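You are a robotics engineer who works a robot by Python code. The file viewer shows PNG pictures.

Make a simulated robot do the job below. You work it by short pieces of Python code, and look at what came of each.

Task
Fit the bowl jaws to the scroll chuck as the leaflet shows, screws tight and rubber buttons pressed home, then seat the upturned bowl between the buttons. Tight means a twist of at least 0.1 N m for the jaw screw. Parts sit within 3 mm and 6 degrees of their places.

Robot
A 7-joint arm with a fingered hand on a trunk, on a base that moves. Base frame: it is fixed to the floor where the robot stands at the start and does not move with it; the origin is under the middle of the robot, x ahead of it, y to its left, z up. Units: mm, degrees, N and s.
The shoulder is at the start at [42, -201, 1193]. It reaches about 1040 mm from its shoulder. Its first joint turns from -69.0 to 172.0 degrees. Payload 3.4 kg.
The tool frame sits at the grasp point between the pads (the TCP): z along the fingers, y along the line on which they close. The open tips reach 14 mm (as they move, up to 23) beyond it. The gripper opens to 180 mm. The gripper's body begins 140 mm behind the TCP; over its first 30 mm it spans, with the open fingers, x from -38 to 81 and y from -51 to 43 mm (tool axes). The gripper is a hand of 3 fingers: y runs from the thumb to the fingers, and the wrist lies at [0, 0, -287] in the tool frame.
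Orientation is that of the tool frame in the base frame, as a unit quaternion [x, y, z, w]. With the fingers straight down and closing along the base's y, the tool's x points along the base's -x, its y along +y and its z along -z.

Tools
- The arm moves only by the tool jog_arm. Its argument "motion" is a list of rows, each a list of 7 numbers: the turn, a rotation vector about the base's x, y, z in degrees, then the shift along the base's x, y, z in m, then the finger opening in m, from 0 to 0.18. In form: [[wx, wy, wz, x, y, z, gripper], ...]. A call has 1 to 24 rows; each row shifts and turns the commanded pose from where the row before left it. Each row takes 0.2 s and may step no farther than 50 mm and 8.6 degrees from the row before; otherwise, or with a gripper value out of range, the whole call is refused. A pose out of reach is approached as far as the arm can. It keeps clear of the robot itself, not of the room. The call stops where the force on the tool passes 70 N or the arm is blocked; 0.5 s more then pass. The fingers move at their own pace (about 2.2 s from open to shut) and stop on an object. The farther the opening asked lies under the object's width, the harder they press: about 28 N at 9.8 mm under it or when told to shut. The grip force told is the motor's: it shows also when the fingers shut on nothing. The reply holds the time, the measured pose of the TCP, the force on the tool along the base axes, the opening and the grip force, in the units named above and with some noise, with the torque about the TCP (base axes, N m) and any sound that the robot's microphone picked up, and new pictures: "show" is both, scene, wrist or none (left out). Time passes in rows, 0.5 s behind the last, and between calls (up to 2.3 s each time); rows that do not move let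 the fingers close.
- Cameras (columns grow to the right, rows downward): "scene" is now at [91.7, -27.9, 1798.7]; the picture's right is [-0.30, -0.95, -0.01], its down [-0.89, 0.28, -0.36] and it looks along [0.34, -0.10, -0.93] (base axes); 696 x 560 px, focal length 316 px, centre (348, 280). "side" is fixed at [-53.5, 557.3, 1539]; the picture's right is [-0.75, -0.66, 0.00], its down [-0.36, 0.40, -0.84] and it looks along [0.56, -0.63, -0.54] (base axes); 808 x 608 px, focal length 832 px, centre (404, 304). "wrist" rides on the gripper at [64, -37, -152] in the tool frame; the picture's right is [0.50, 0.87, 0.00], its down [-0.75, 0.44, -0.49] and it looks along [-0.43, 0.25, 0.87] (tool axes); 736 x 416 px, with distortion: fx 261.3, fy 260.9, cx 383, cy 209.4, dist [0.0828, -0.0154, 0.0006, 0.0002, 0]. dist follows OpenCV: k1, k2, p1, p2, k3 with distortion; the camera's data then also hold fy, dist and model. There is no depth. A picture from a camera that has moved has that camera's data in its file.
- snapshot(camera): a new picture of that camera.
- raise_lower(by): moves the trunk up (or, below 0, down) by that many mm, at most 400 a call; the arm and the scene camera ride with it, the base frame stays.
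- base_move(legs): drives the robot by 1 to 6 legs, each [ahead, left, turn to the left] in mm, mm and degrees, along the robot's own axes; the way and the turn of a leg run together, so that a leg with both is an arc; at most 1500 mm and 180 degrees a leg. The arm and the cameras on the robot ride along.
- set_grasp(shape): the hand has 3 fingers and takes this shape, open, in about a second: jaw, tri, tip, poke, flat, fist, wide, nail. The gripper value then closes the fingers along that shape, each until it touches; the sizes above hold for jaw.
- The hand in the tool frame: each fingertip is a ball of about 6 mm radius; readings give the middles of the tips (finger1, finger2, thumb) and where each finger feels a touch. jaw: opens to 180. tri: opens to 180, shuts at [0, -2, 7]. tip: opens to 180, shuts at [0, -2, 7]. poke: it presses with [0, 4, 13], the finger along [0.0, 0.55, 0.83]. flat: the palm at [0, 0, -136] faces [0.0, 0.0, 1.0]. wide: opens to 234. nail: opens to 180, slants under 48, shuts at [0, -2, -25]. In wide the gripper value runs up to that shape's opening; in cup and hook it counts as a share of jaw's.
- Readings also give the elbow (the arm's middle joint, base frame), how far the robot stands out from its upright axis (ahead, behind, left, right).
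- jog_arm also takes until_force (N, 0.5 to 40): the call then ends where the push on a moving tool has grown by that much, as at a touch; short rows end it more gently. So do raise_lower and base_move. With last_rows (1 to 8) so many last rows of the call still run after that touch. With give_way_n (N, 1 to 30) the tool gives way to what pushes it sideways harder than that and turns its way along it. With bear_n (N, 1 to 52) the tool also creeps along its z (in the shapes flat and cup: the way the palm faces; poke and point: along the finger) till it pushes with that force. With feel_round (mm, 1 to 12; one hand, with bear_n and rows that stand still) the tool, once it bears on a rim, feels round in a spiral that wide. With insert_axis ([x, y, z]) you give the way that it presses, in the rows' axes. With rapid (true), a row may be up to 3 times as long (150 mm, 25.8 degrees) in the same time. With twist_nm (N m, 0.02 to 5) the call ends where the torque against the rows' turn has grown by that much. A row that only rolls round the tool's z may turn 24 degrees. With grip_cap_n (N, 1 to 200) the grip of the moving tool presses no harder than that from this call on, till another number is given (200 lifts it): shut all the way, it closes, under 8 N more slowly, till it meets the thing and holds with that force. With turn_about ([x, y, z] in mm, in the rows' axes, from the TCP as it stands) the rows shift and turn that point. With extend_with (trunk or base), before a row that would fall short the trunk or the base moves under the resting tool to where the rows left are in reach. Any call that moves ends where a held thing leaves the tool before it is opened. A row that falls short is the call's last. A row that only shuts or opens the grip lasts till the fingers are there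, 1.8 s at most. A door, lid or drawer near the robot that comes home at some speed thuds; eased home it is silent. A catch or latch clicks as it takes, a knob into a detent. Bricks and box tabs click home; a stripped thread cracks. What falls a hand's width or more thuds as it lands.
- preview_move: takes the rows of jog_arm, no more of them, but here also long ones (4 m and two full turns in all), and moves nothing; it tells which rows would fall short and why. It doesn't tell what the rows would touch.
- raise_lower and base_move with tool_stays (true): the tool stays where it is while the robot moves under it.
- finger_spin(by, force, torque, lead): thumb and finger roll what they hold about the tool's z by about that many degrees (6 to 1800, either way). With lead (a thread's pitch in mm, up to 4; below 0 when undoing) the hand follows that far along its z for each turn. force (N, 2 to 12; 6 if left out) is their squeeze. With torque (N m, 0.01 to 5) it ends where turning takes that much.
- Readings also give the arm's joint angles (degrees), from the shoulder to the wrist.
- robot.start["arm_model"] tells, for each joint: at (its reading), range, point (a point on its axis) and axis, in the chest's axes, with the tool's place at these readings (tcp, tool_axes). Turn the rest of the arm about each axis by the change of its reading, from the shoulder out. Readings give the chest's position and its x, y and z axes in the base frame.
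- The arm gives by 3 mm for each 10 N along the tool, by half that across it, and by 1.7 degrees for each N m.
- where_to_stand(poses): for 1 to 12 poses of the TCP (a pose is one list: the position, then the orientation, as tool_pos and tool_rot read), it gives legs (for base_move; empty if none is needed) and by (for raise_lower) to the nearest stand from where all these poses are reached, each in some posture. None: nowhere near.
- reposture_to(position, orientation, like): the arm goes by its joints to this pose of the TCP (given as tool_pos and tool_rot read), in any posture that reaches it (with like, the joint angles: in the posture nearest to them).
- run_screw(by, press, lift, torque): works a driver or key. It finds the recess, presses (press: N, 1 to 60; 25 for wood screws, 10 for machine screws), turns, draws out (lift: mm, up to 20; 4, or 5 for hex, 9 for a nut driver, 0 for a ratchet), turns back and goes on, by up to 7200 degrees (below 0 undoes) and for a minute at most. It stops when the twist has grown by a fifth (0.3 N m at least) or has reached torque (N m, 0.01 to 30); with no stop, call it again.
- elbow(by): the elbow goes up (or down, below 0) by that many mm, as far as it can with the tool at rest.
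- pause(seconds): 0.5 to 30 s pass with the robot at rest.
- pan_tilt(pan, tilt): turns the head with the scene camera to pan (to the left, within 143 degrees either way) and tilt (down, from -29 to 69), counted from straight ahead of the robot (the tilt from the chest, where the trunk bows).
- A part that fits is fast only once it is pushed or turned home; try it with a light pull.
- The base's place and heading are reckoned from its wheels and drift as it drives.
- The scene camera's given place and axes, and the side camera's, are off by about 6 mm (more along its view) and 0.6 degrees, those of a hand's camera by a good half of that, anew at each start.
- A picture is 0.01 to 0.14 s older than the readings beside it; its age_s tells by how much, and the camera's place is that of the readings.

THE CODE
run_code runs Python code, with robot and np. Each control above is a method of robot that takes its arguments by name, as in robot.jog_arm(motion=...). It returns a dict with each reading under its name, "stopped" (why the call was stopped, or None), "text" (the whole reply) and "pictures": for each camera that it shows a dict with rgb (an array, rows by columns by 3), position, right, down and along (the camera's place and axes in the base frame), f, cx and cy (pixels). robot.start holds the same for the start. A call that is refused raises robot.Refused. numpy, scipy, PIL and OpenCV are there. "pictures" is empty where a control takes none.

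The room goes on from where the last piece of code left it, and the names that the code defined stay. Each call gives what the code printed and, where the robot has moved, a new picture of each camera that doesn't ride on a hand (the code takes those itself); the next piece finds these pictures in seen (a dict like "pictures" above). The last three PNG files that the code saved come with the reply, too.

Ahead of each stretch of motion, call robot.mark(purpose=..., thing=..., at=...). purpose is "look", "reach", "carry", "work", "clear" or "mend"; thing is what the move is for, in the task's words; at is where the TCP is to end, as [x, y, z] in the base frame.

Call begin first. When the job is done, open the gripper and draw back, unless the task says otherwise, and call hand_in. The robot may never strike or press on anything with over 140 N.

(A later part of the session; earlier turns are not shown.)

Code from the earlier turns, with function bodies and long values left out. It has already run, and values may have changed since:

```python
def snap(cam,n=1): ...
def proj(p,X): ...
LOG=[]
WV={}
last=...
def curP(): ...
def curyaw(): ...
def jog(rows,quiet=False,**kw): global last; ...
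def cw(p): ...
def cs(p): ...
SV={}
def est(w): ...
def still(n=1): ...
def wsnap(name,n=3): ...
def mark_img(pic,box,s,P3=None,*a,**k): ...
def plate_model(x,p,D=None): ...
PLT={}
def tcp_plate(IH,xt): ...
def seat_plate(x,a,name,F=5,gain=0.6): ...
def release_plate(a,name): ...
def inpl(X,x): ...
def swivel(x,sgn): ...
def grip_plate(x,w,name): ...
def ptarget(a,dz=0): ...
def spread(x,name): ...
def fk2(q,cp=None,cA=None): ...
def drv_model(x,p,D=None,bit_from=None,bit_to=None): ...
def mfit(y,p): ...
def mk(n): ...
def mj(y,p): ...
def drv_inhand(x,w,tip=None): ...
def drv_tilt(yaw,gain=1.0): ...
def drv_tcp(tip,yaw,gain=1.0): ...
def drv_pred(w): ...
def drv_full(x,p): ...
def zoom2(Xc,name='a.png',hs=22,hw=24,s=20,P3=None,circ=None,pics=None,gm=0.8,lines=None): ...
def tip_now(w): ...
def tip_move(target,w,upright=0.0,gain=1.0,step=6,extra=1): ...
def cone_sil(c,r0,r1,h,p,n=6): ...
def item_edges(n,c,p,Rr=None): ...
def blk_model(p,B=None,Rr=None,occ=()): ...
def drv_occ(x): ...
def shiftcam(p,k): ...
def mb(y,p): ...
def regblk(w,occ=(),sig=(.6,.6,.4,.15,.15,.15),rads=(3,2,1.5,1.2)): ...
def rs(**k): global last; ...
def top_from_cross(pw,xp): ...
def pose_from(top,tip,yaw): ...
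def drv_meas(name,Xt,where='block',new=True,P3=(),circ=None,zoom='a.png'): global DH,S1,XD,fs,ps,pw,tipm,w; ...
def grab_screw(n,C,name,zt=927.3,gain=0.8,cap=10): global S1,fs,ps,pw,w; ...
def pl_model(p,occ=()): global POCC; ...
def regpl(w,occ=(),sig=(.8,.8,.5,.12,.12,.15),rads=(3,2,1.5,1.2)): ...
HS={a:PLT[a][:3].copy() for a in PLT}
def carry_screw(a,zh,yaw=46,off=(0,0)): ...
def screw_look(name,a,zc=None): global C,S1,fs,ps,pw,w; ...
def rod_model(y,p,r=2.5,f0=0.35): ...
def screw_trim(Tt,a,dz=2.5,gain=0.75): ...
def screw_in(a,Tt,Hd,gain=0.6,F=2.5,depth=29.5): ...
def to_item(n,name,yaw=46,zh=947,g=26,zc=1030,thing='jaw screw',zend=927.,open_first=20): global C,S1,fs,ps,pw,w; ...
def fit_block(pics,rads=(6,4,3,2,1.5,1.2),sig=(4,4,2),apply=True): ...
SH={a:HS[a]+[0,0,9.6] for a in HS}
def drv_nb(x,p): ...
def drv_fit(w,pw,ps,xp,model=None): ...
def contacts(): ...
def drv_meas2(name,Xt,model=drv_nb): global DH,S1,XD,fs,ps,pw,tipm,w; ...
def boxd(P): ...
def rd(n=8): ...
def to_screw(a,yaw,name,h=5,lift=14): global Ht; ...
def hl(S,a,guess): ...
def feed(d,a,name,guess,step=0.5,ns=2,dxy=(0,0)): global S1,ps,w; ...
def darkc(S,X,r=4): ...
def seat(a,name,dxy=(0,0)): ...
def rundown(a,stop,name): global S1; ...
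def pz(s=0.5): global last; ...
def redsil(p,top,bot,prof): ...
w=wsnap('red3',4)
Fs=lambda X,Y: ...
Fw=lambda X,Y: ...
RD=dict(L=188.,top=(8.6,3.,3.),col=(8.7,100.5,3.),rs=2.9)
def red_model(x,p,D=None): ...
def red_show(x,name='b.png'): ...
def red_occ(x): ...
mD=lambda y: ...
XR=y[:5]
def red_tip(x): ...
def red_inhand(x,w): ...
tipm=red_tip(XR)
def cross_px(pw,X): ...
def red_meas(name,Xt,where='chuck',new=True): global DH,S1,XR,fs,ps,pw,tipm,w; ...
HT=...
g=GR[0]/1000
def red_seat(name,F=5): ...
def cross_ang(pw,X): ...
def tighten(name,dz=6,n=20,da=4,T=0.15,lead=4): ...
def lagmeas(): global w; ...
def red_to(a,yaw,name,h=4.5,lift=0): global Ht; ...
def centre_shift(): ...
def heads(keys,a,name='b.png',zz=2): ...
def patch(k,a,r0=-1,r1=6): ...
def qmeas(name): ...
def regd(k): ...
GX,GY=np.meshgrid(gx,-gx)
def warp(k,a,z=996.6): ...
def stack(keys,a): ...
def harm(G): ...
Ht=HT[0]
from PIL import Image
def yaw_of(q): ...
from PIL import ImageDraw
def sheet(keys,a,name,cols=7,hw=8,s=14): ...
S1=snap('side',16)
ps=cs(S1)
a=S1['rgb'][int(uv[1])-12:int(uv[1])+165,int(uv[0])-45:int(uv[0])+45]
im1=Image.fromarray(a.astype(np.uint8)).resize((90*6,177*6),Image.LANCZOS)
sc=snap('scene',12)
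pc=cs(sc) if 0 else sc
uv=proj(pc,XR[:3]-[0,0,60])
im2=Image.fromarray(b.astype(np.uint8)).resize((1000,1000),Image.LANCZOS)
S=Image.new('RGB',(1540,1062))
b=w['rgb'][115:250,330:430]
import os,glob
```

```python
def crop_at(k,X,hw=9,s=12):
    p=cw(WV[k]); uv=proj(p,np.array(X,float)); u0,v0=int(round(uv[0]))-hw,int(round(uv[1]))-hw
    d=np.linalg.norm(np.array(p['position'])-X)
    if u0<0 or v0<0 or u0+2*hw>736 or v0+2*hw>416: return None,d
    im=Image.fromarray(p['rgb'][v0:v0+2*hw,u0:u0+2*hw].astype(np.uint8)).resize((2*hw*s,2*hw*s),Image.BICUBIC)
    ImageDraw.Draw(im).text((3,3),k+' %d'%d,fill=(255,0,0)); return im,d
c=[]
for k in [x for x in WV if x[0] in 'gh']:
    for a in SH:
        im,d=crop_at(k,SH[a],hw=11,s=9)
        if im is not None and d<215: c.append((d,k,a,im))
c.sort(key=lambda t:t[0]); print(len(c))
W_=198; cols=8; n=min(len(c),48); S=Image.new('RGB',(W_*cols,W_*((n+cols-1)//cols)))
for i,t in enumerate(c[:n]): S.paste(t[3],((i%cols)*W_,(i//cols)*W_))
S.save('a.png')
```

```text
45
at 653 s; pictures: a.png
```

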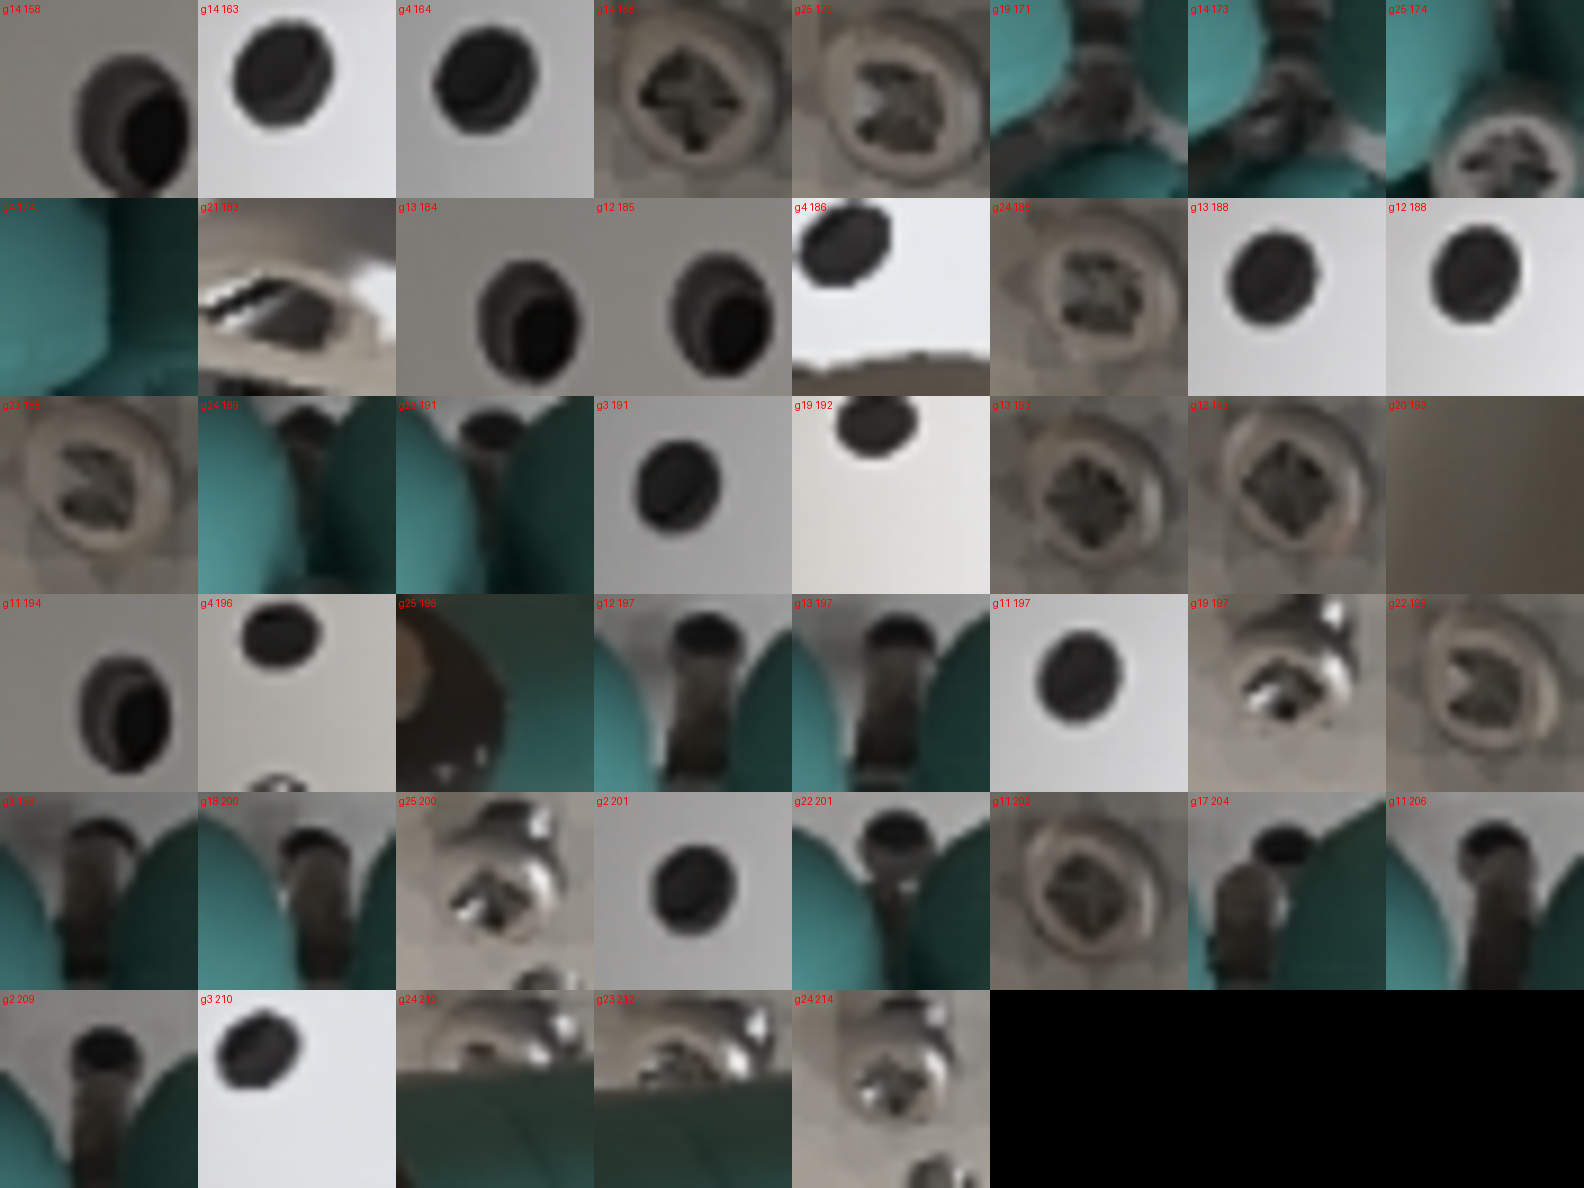

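```python
robot.mark(purpose='work',thing='jaw screw (far): tighten',at=[float(v) for v in curP()])
ta=[float(v) for v in (np.r_[Ht[:2],tipm[2]]-est(w))]
jog([[0,0,-2,0,0,-0.0005,g]]*4+[[0,0,-4,0,0,0,g]]*13+still(4),twist_nm=0.1,turn_about=ta,quiet=True)
print(last['stopped'],last['contact_force'],last['wrist_torque'],curyaw())
print(qmeas('r0d'),tipm-Ht,XR)
```

```text
None [0.6, -0.2, 2.8] [-0.04, 0.0, 0.03] 83.25489437880833
4.9 [ 0.18 -0.11 -2.45] [ 580.53  -26.24 1185.25   -0.29   -0.02]
at 658 s; pictures: scene, side, a.png
```

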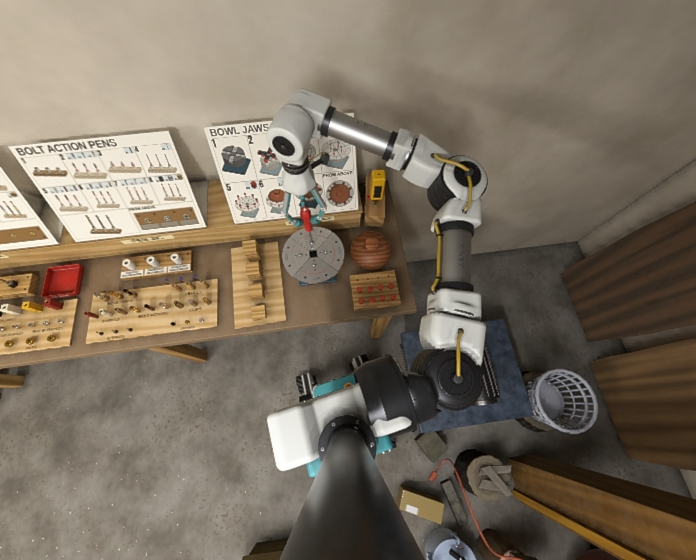

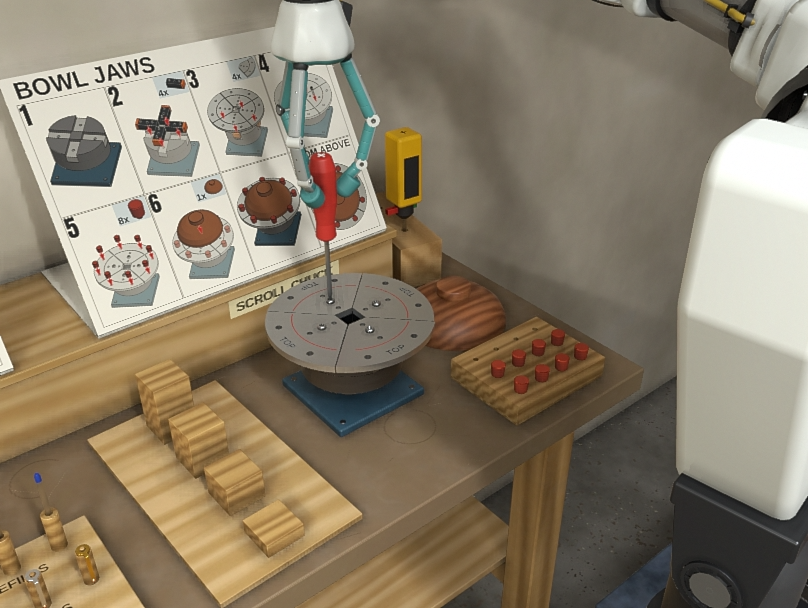

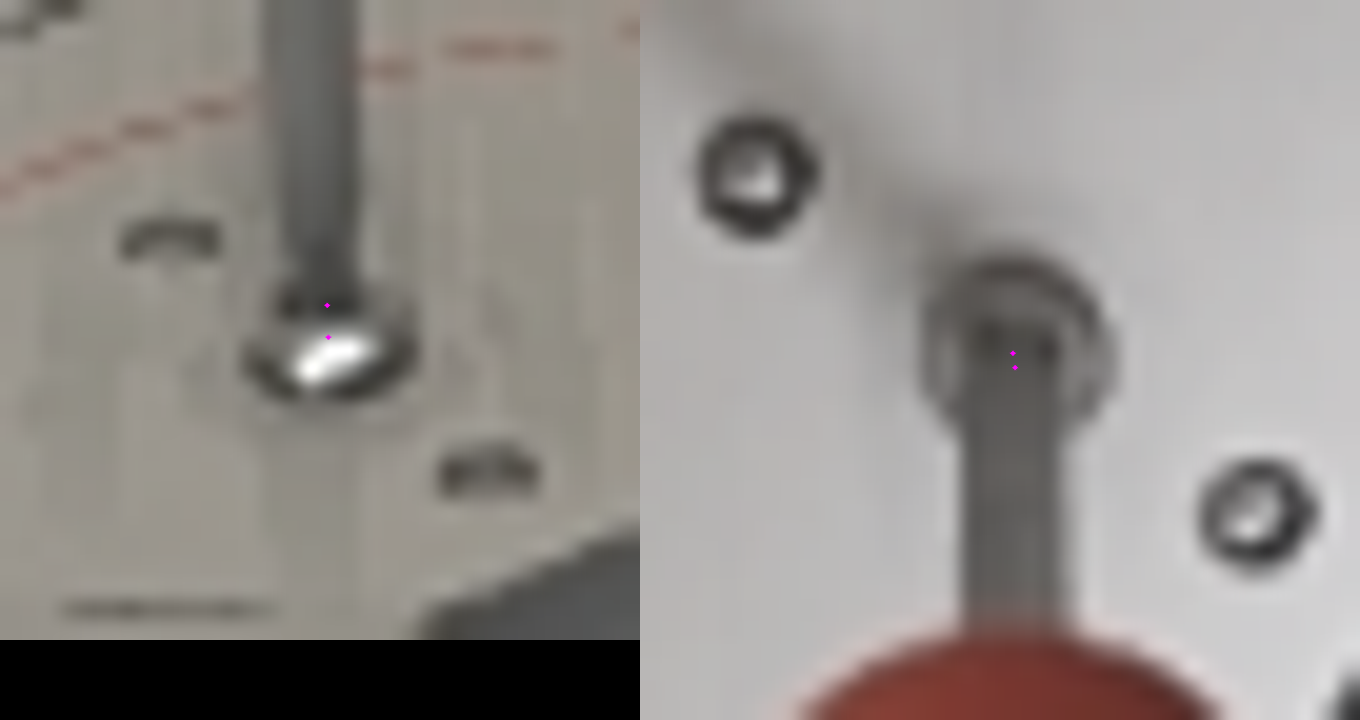

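```python
Pseat=curP().copy()
d=np.array([np.cos(np.radians(293)),np.sin(np.radians(293)),0])*8
robot.mark(purpose='look',thing='jaw screw (far): did it turn',at=[float(v) for v in curP()+d+[0,0,9]])
jog([[0,0,0,0,0,0.003,g]]*3+[[0,0,0,d[0]/2000,d[1]/2000,0,g]]*2+still(1),quiet=True)
w=wsnap('r0e',10)
print(last['contact_force'])
keys_before=['st%d'%i for i in range(12)]+['su%d'%i for i in range(0,14,2)]
Gb=stack(keys_before,0); print(len(Gb),harm(Gb.mean(0)),[harm(x) for x in Gb])
Ga=stack(['r0e'],0); print(harm(Ga.mean(0)))
def gim(G,s=5):
    A=np.clip((G-0.2)/0.9,0,1)*255; return Image.fromarray(A.astype(np.uint8)).resize((G.shape[1]*s,G.shape[0]*s),Image.BICUBIC)
ims=[gim(Gb.mean(0)),gim(Gb[3]),gim(Gb[-1]),gim(Ga[0])]
S=Image.new('L',(sum(i.width for i in ims),ims[0].height))
for i,im in enumerate(ims): S.paste(im,(i*ims[0].width,0))
S.save('a.png'); print(GX.shape,GX[0,:2],GY[:2,0],GX[:2,0])
```

```text
[-0.3, -0.1, -1.1]
17 (np.float64(-36.9), np.float64(0.027)) [(np.float64(-24.9), np.float64(0.025)), (np.float64(-24.5), np.float64(0.023)), (np.float64(-29.4), np.float64(0.023)), (np.float64(-28.5), np.float64(0.025)), (np.float64(-24.9), np.float64(0.016)), (np.float64(-30.2), np.float64(0.028)), (np.float64(-32.1), np.float64(0.022)), (np.float64(-38.0), np.float64(0.027)), (np.float64(-38.9), np.float64(0.024)), (np.float64(-35.3), np.float64(0.031)), (np.float64(-40.7), np.float64(0.047)), (np.float64(-44.1), np.float64(0.045)), (np.float64(-41.1), np.float64(0.04)), (np.float64(-41.4), np.float64(0.03)), (np.float64(-43.8), np.float64(0.047)), (np.float64(-42.7), np.float64(0.039)), (np.float64(-36.1), np.float64(0.028))]
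(np.float64(-25.7), np.float64(0.006))
(71, 71) [-7.  -6.8] [7.  6.8] [-7. -7.]
at 659 s; pictures: scene, side, a.png
```

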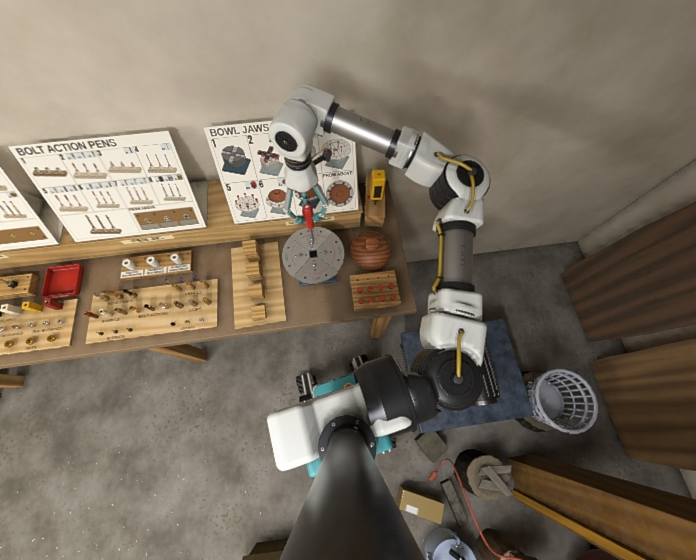

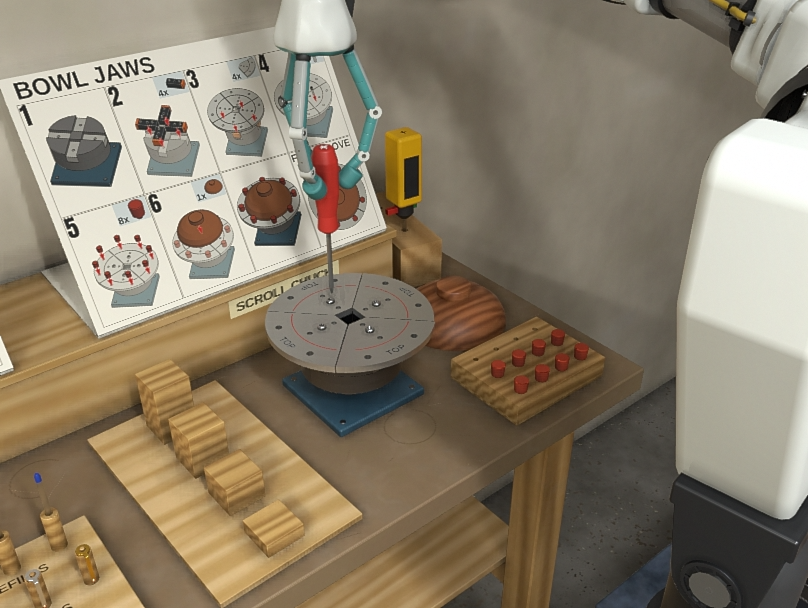

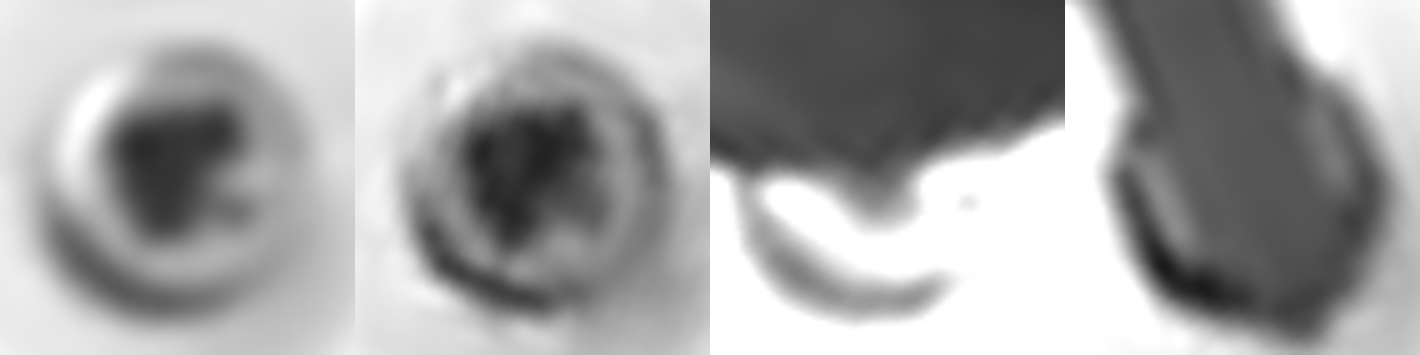

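```python
robot.mark(purpose='look',thing='jaw screw (far): did it turn',at=[float(v) for v in curP()-2*d])
jog([[0,0,0,-d[0]/1500,-d[1]/1500,0,g]]*3+still(1),quiet=True)
w=wsnap('r0f',12)
Ga=stack(['r0f'],0); print(harm(Ga.mean(0)))
ims=[gim(Gb.mean(0)),gim(Gb[7]),gim(Gb[8]),gim(Ga[0])]
S=Image.new('L',(sum(i.width for i in ims),ims[0].height))
for i,im in enumerate(ims): S.paste(im,(i*ims[0].width,0))
S.save('a.png')
G90=stack(['r0a','r0b','r0c','r0d','r0e','r0f','sx1'],90); print('90',len(G90),harm(G90.mean(0)),[harm(x) for x in G90])
G270=stack(['r0a','r0b','r0c','r0d','r0e','r0f'],270); print('270',len(G270),[harm(x) for x in G270])
ims=[gim(x,3) for x in G90]
S=Image.new('L',(sum(i.width for i in ims),ims[0].height))
for i,im in enumerate(ims): S.paste(im,(i*ims[0].width,0))
S.save('b.png')
```

```text
(np.float64(-23.3), np.float64(0.014))
90 1 (np.float64(31.9), np.float64(0.001)) [(np.float64(31.9), np.float64(0.001))]
270 3 [(np.float64(35.7), np.float64(0.01)), (np.float64(40.1), np.float64(0.012)), (np.float64(43.9), np.float64(0.017))]
at 660 s; pictures: scene, side, a.png, b.png
```

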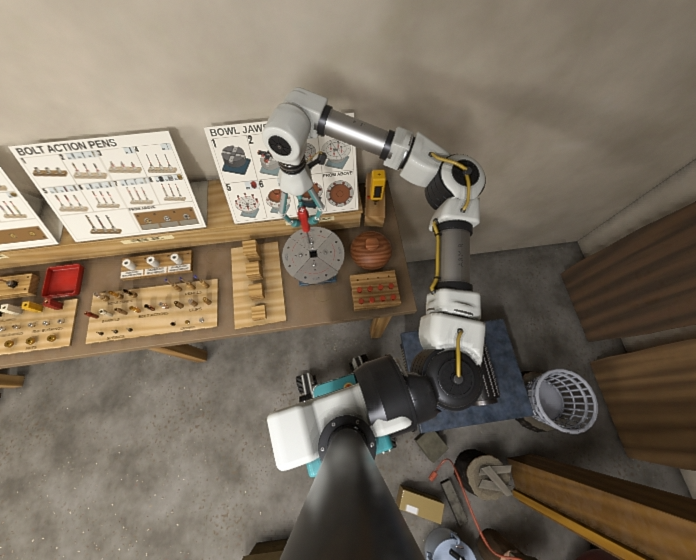

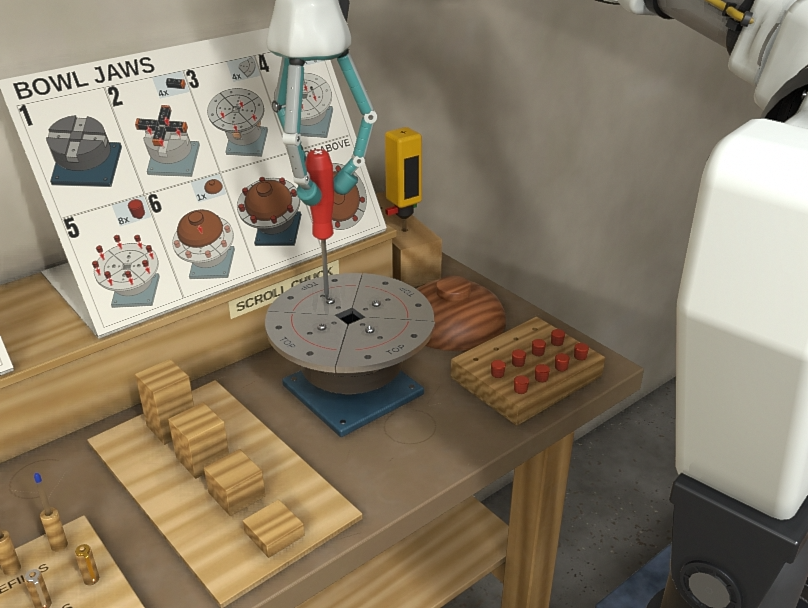

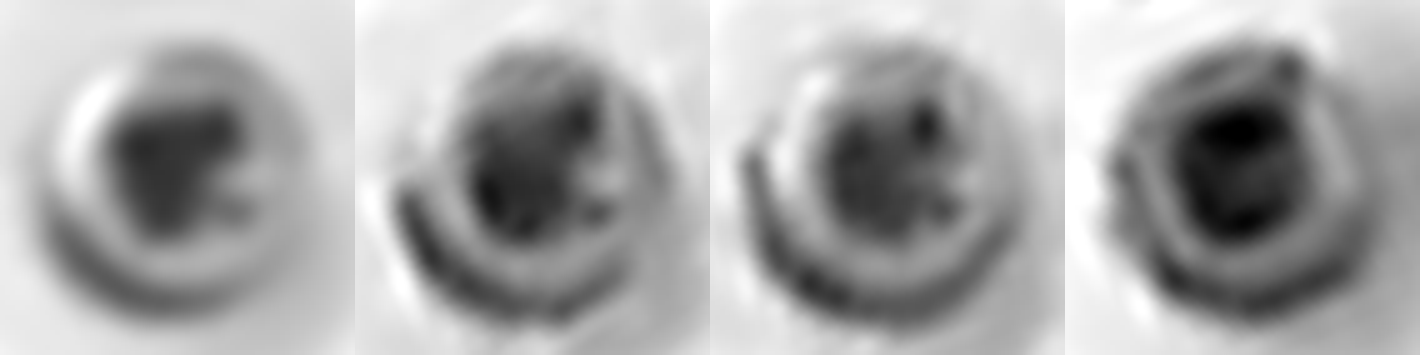

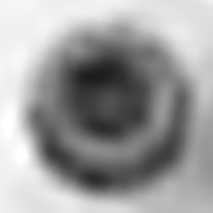

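```python
robot.mark(purpose='work',thing='jaw screw (far): turn the driver back for the next stroke',at=[float(v) for v in curP()])
ks=['r0f']
for i in range(6):
    ta=[float(v) for v in (np.r_[Ht[:2],1000]-est(w))]
    jog([[0,0,7.5,0,0,0,g]]*2,turn_about=ta,quiet=True)
    w=wsnap('r0g%d'%i,10); ks.append('r0g%d'%i)
Ga=stack(ks,0); print(len(Ga),harm(Ga.mean(0)),[harm(x) for x in Ga])
ims=[gim(Gb.mean(0),3),gim(Ga.mean(0),3)]+[gim(x,3) for x in Ga]
S=Image.new('L',(5*ims[0].width,2*ims[0].height))
for i,im in enumerate(ims): S.paste(im,((i%5)*ims[0].width,(i//5)*ims[0].height))
S.resize((S.width*3//2,S.height*3//2),Image.BICUBIC).save('a.png')
for a in (90,180,270):
    G_=stack(ks,a); print(a,len(G_),harm(G_.mean(0)) if len(G_) else '',[harm(x) for x in G_])
print(curyaw())
```

```text
7 (np.float64(-30.2), np.float64(0.019)) [(np.float64(-23.3), np.float64(0.014)), (np.float64(-29.5), np.float64(0.006)), (np.float64(-33.7), np.float64(0.017)), (np.float64(-30.7), np.float64(0.029)), (np.float64(-33.6), np.float64(0.021)), (np.float64(-31.0), np.float64(0.025)), (np.float64(-27.4), np.float64(0.027))]
90 3 (np.float64(-35.0), np.float64(0.005)) [(np.float64(-7.9), np.float64(0.002)), (np.float64(-35.9), np.float64(0.001)), (np.float64(-37.0), np.float64(0.016))]
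180 0  []
270 3 (np.float64(40.3), np.float64(0.024)) [(np.float64(43.9), np.float64(0.017)), (np.float64(39.8), np.float64(0.021)), (np.float64(38.8), np.float64(0.035))]
173.11262157752398
at 667 s; pictures: scene, side, a.png
```

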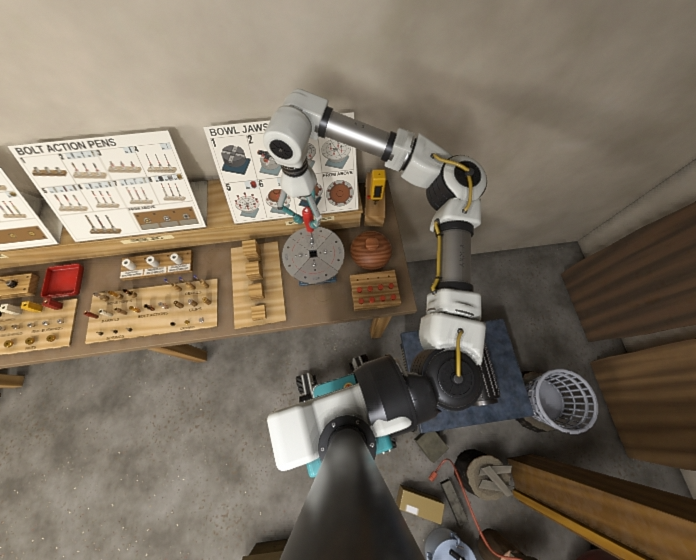

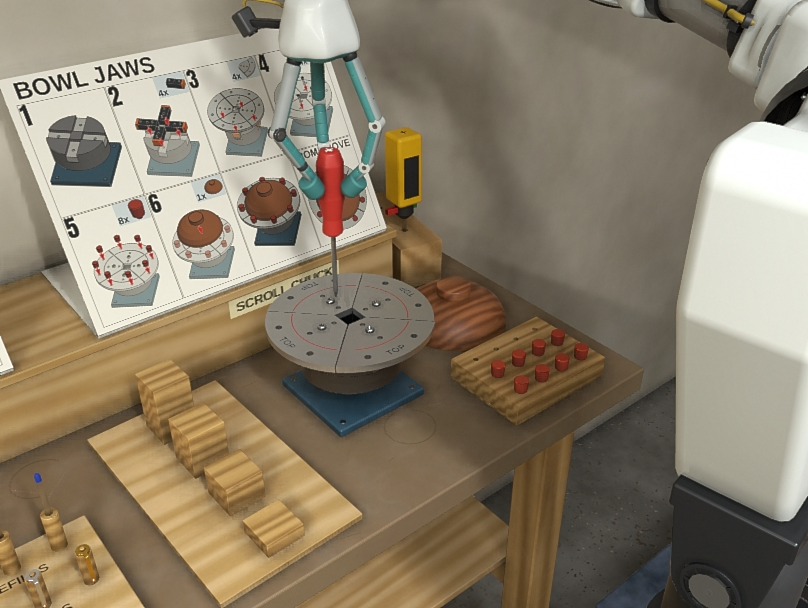

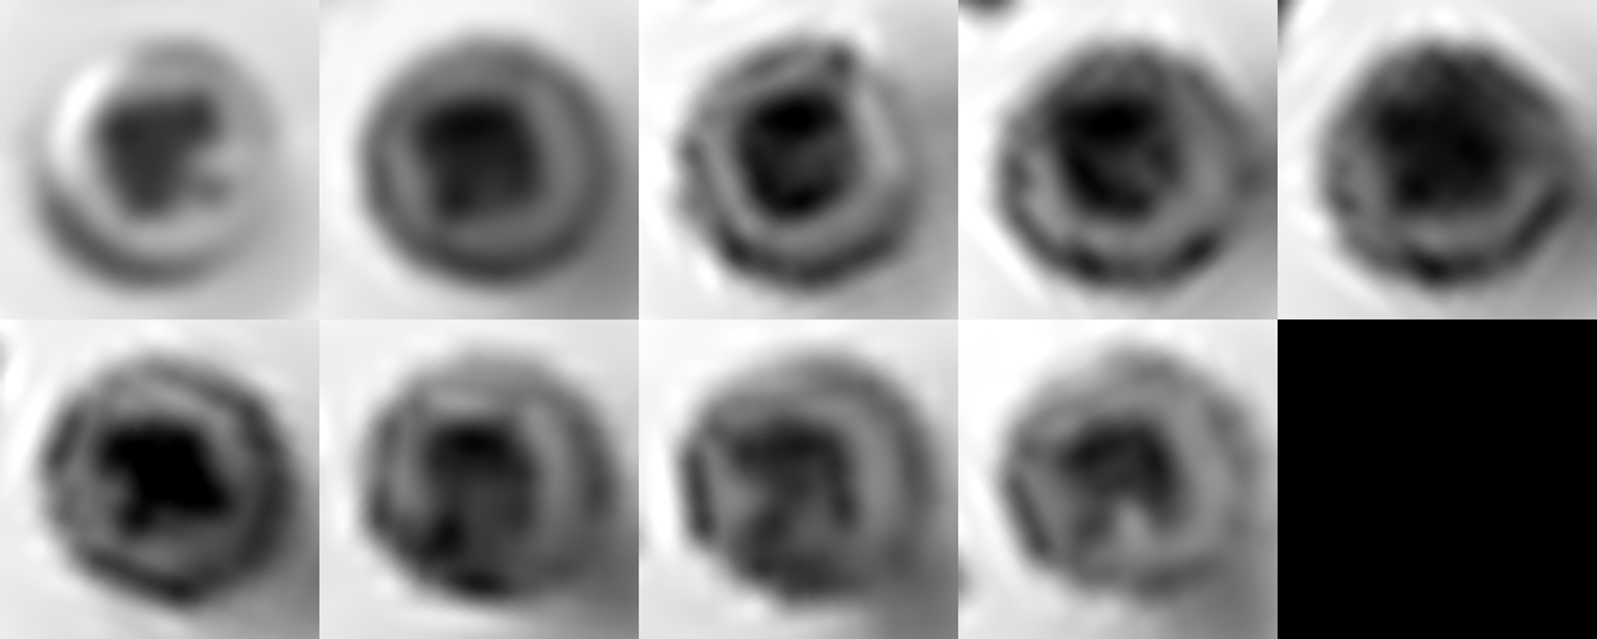

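```python
print(list(SV.keys())[80:130])
Sn=snap('side',20); SV['now']=Sn
def sidecrop(k,X,hw=11,s=16,gm=0.7):
    S=SV[k]; p=cs(S); uv=proj(p,np.array(X,float)); u0,v0=int(round(uv[0]))-hw,int(round(uv[1]))-hw-2
    A=(np.clip(S['rgb'][v0:v0+2*hw,u0:u0+2*hw]/255.,0,1)**gm*255).astype(np.uint8)
    im=Image.fromarray(A).resize((2*hw*s,2*hw*s),Image.BICUBIC); ImageDraw.Draw(im).text((3,3),k,fill=(255,0,0)); return im
S=Image.new('RGB',(352*4,352*2))
for i,a in enumerate((0,90,180,270)):
    S.paste(sidecrop('h1',HT[a]),(352*i,0)); S.paste(sidecrop('now',HT[a]),(352*i,352))
S.save('a.png')
```

```text
['h4', 'h5', 'h8', 'h9', 'h10', 'h11', 'h12', 't270a', 't270b', 't270c', 't270d', 't270e', 't270f', 's180a', 's180b', 's180c', 's180d', 's180e', 's90a', 's90b', 's0a', 's0b', 's0c', 's0d', 'ret1', 'red3', 'r270a', 'r270b', 'r270c', 'r270d', 'r180a', 'r180b', 'r180c', 'r180d', 'r180e', 'r180f', 'r180g', 'r180h', 'st0', 'st1', 'st2', 'st3', 'st4', 'st5', 'st6', 'st7', 'st8', 'st9', 'st10', 'st11']
at 667 s; pictures: a.png
```

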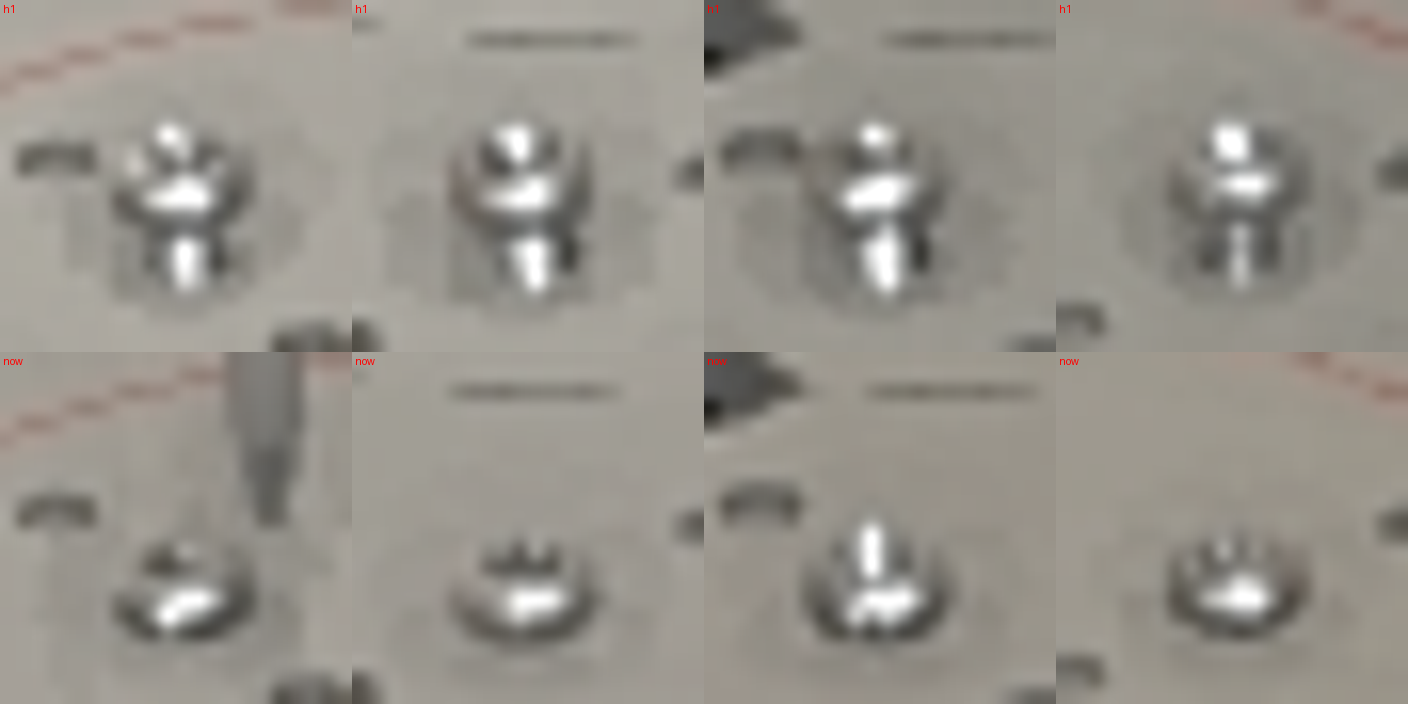

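```python
def ring(c,r,n=40):
    t=np.linspace(0,2*np.pi,n); return np.array(c)+np.c_[r*np.cos(t),r*np.sin(t),0*t]
def ov(k,a,hw=19,hv=13,s=20):
    S=SV[k]; p=cs(S); uv=proj(p,HS[a]); b=(int(uv[0])-hw,int(uv[1])-hv-3,int(uv[0])+hw,int(uv[1])+hv-3)
    P_,T_,v=plate_model(PLT[a],p); m=v&(np.linalg.norm(P_-HS[a],axis=1)<25)
    return mark_img(p,b,s,P_[m],None,None,[ring(HS[a],5.3)],gamma=0.7)
S=Image.new('RGB',(760*2,520*2))
for i,a in enumerate((90,270)):
    S.paste(ov('h1',a),(760*i,0)); S.paste(ov('now',a),(760*i,520))
S.save('a.png')
S=Image.new('RGB',(760*2,520*2))
for i,a in enumerate((0,180)):
    S.paste(ov('e5',a),(760*i,0)); S.paste(ov('now',a),(760*i,520))
S.save('b.png')
```

```text
at 667 s; pictures: a.png, b.png
```

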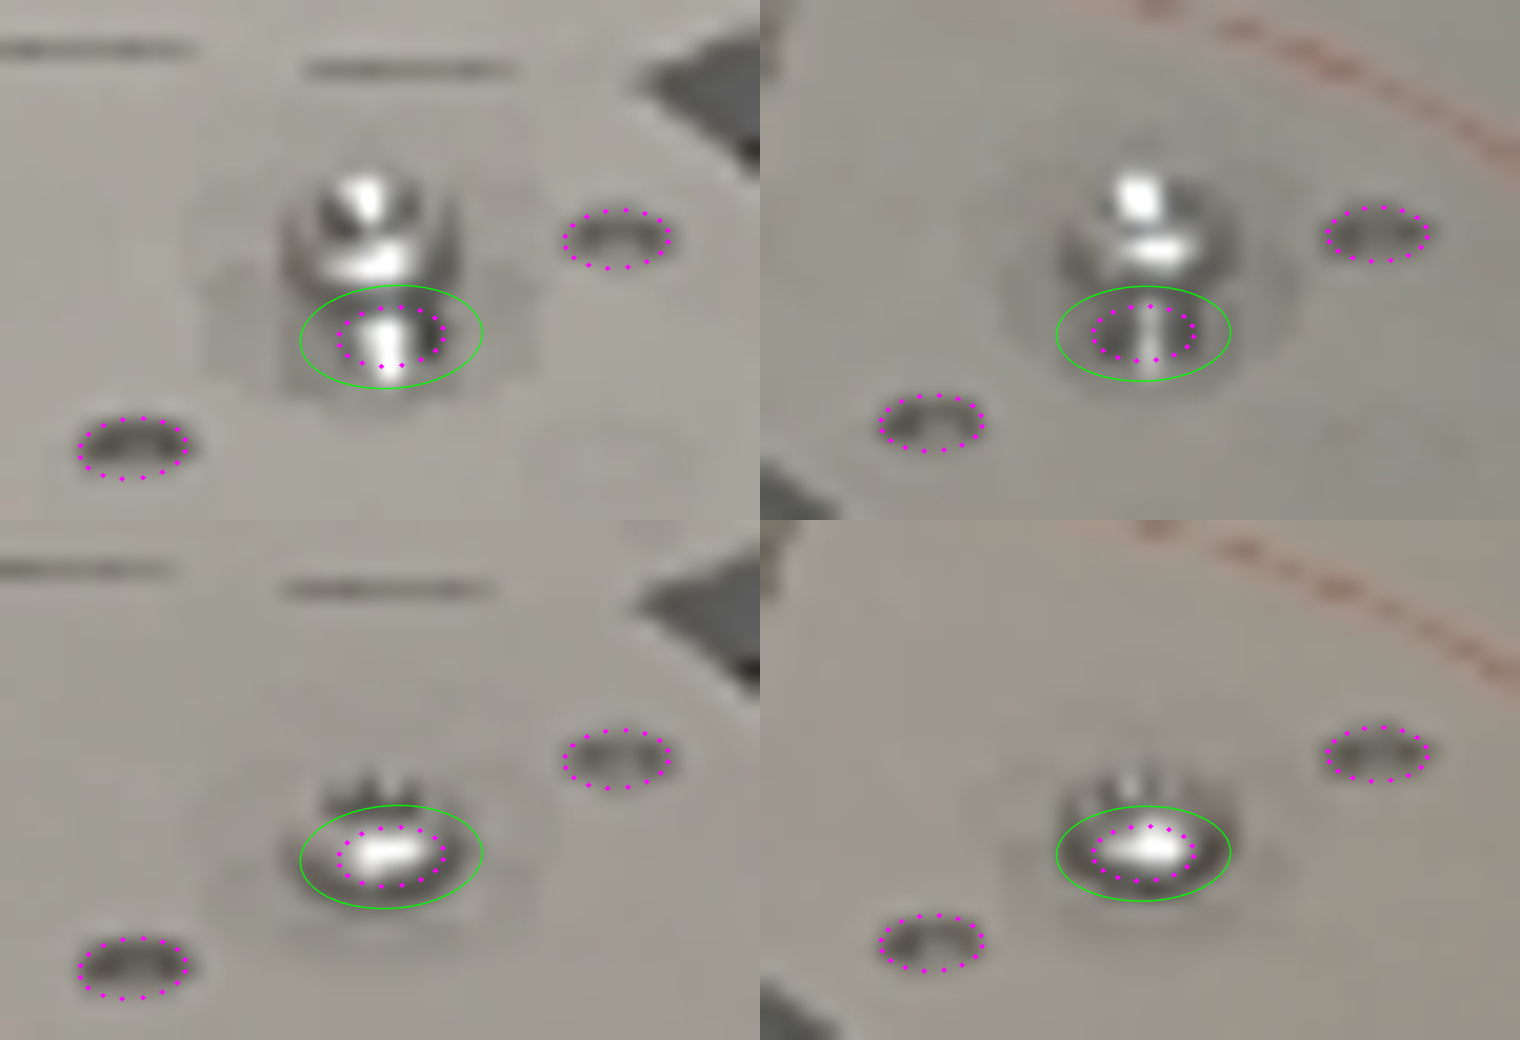

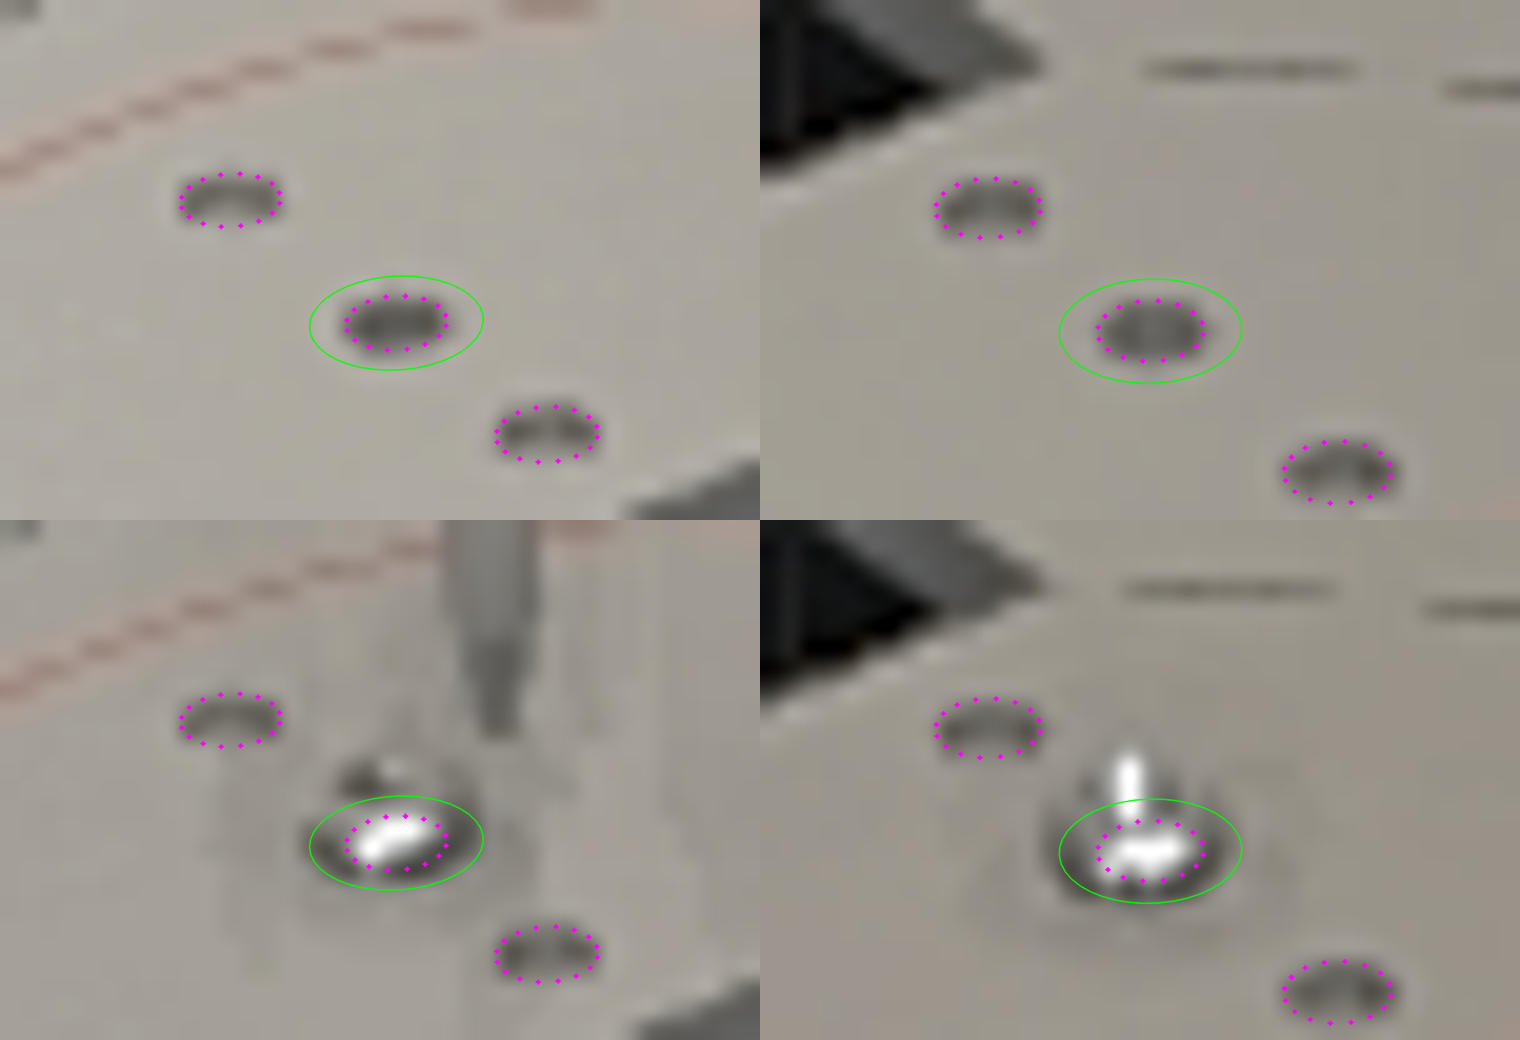

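```python
for i in list(range(72,80))+list(range(129,135))+list(range(143,170)):
    l=LOG[i]; f=np.array(l['fingertips']); t=[x for x in l['touch']]
    extra=[x for x in l['text'].split('\n')[15:] if not x.startswith(('head pan','chest','stands'))]
    print(i,l['clock'],'z',l['tool_pos'][2],'Fz',l['contact_force'][2],'Tz',l['wrist_torque'][2],'az',np.round(np.degrees(np.arctan2(f[:,1],f[:,0])),0),'z',f[:,2],[e[:150] for e in extra])
```

```text
72 172.2 z 1027.8 Fz 0.9 Tz -0.02 az [ 28. 149. -90.] z [6.6 7.7 7.3] []
73 173.4 z 1026.9 Fz 0.5 Tz -0.02 az [ 29. 149. -91.] z [6.1 5.7 5.7] ['robot x, y, heading: [39.4, 33.9, -0.1]']
74 175.8 z 1103.2 Fz -4.6 Tz 0.02 az [ 32. 147. -92.] z [6.2 5.4 4.7] []
75 179.0 z 1085.2 Fz -3.5 Tz 0.0 az [ 33. 147. -89.] z [5.5 5.4 6.1] ['robot x, y, heading: [39.4, 33.9, -0.1]']
76 180.1 z 1069.8 Fz -3.1 Tz -0.02 az [ 33. 146. -91.] z [5.5 6.3 4.9] ['robot x, y, heading: [39.4, 33.9, -0.1]']
77 180.8 z 1069.1 Fz -3.2 Tz 0.02 az [ 33. 148. -90.] z [5.5 5.2 6. ] ['robot x, y, heading: [39.4, 33.9, -0.1]']
78 241.9 z 1100.0 Fz -3.2 Tz -0.03 az [ 29. 151. -89.] z [5.6 6.  4.1] ['turned: 0.0', 'stopped: nothing hangs on the bit']
79 243.4 z 1068.9 Fz -3.5 Tz 0.0 az [ 29. 151. -89.] z [5.6 6.  4.1] ['robot x, y, heading: [39.4, 33.9, -0.1]']
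129 352.7 z 1024.6 Fz 0.2 Tz 0.01 az [ 28. 152. -90.] z [6.9 7.4 4.9] ['robot x, y, heading: [39.4, 33.9, -0.1]']
130 357.6 z 1158.3 Fz -3.5 Tz -0.03 az [ 32. 150. -90.] z [6.9 6.4 4.9] ['robot x, y, heading: [39.4, 33.9, -0.1]']
131 358.8 z 1147.2 Fz -3.8 Tz -0.01 az [ 32. 150. -91.] z [6.9 6.4 6.3] ['robot x, y, heading: [39.4, 33.9, -0.1]']
132 359.5 z 1145.5 Fz -3.8 Tz 0.0 az [ 32. 150. -90.] z [6.9 6.4 6.3] ['robot x, y, heading: [39.4, 33.9, -0.1]']
133 360.1 z 1145.9 Fz -3.4 Tz 0.01 az [ 32. 150. -90.] z [6.9 6.4 6.3] []
134 396.5 z 1125.0 Fz -4.4 Tz -0.02 az [-52.  92. -91.] z [-3.2  2.5  0.8] ['turned: 0.0', 'stopped: it turns freely and follows no thread']
143 418.2 z 1025.1 Fz -0.2 Tz -0.03 az [ 29. 152. -89.] z [6.1 6.9 6.6] ['robot x, y, heading: [39.4, 33.9, -0.1]']
144 424.3 z 1152.6 Fz -3.2 Tz 0.02 az [ 29. 149. -89.] z [5.4 6.4 5.8] []
145 424.8 z 1147.0 Fz -3.6 Tz 0.0 az [ 29. 149. -89.] z [5.4 6.4 5.8] []
146 425.9 z 1138.9 Fz -3.5 Tz 0.02 az [ 29. 149. -89.] z [5.4 6.5 5.8] []
147 428.8 z 1133.5 Fz -1.4 Tz -0.01 az [ 29. 147. -89.] z [5.4 6.1 5.8] ["stopped in row 12: the force on the tool changed by as much as was asked; the commanded pose now lies on the row's line, as far along as the tool got"]
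148 432.4 z 1133.8 Fz 0.0 Tz 0.02 az [ 33. 149. -89.] z [6.8 5.9 5.8] []
149 436.6 z 1130.9 Fz 0.4 Tz 0.0 az [ 33. 148. -91.] z [6.8 6.9 5.9] []
150 438.6 z 1131.6 Fz 1.8 Tz 0.05 az [ 33. 150. -91.] z [6.8 5.4 5.9] []
151 445.5 z 1145.3 Fz -3.4 Tz 0.01 az [ 33. 150. -91.] z [6.8 5.4 5.9] []
152 446.2 z 1144.5 Fz -2.8 Tz 0.01 az [ 33. 150. -91.] z [6.8 5.4 5.9] []
153 449.1 z 1138.5 Fz -1.4 Tz 0.0 az [ 33. 150. -91.] z [6.8 5.4 5.9] ["stopped in row 12: the force on the tool changed by as much as was asked; the commanded pose now lies on the row's line, as far along as the tool got"]
154 451.6 z 1136.1 Fz 4.3 Tz 0.02 az [ 33. 150. -91.] z [6.8 5.4 5.9] ['robot x, y, heading: [39.4, 33.9, -0.1]']
155 458.9 z 1133.6 Fz 4.4 Tz 0.0 az [ 33. 150. -91.] z [6.8 5.4 5.9] ['robot x, y, heading: [39.4, 33.9, -0.1]']
156 467.1 z 1142.9 Fz -2.9 Tz 0.02 az [ 33. 150. -91.] z [6.8 5.4 5.9] []
157 470.1 z 1138.3 Fz -1.3 Tz -0.02 az [ 33. 150. -91.] z [6.8 5.4 5.9] ["stopped in row 11: the force on the tool changed by as much as was asked; the commanded pose now lies on the row's line, as far along as the tool got"]
158 474.9 z 1134.9 Fz 4.7 Tz 0.02 az [ 33. 150. -91.] z [6.8 5.4 5.9] []
159 479.9 z 1132.9 Fz 2.9 Tz 0.01 az [ 33. 150. -91.] z [6.8 5.4 5.9] []
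160 482.8 z 1142.6 Fz -2.1 Tz 0.04 az [ 34. 150. -91.] z [6.4 5.4 5.9] []
161 485.9 z 1137.6 Fz -0.6 Tz -0.01 az [ 34. 150. -91.] z [6.4 5.4 5.9] ["stopped in row 12: the force on the tool changed by as much as was asked; the commanded pose now lies on the row's line, as far along as the tool got"]
162 490.7 z 1135.2 Fz 5.2 Tz -0.03 az [ 34. 148. -91.] z [6.4 5.7 5.9] []
163 492.4 z 1134.1 Fz 2.7 Tz 0.01 az [ 32. 149. -91.] z [5.8 6.  5.9] []
164 497.5 z 1131.9 Fz 2.6 Tz 0.01 az [ 32. 149. -91.] z [5.8 6.  5.9] []
165 503.2 z 1131.0 Fz 2.0 Tz 0.07 az [ 30. 148. -91.] z [6.8 5.6 5.9] []
166 510.3 z 1128.6 Fz 12.2 Tz -0.02 az [ 32. 148. -89.] z [6.3 5.6 4.6] []
167 511.5 z 1128.6 Fz 1.6 Tz 0.01 az [ 32. 148. -89.] z [6.3 5.6 4.6] []
168 515.7 z 1095.9 Fz -3.3 Tz 0.04 az [ 32. 148. -89.] z [6.3 5.8 5.6] []
169 520.5 z 1021.3 Fz -1.8 Tz -0.01 az [ 32. 148. -89.] z [6.3 5.8 5.6] ["stopped in row 21: the force on the tool changed by as much as was asked; the commanded pose now lies on the row's line, as far along as the tool got"]
at 667 s; pictures: none, as the robot has not moved
```

```python
ks=['s180b','s180c','s180d','s180e','s90a','s90b','s0a','s0b','s0c','s0d']
S=Image.new('RGB',(5*320,2*520))
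for i,k in enumerate(ks):
    im=Image.fromarray(WV[k]['rgb'][100:360,300:460].astype(np.uint8)).resize((320,520),Image.LANCZOS); ImageDraw.Draw(im).text((3,3),k+' '+str(WV[k].get('clock','')),fill=(255,0,0)); S.paste(im,((i%5)*320,(i//5)*520))
S.save('a.png'); print(WV['s0a'].keys())
```

```text
dict_keys(['position', 'right', 'down', 'along', 'f', 'cx', 'cy', 'fy', 'dist', 'model', 'age_s', 'rgb', 'spread', 'tool_pos', 'tool_rot', 'tips', 'fused'])
at 667 s; pictures: a.png
```

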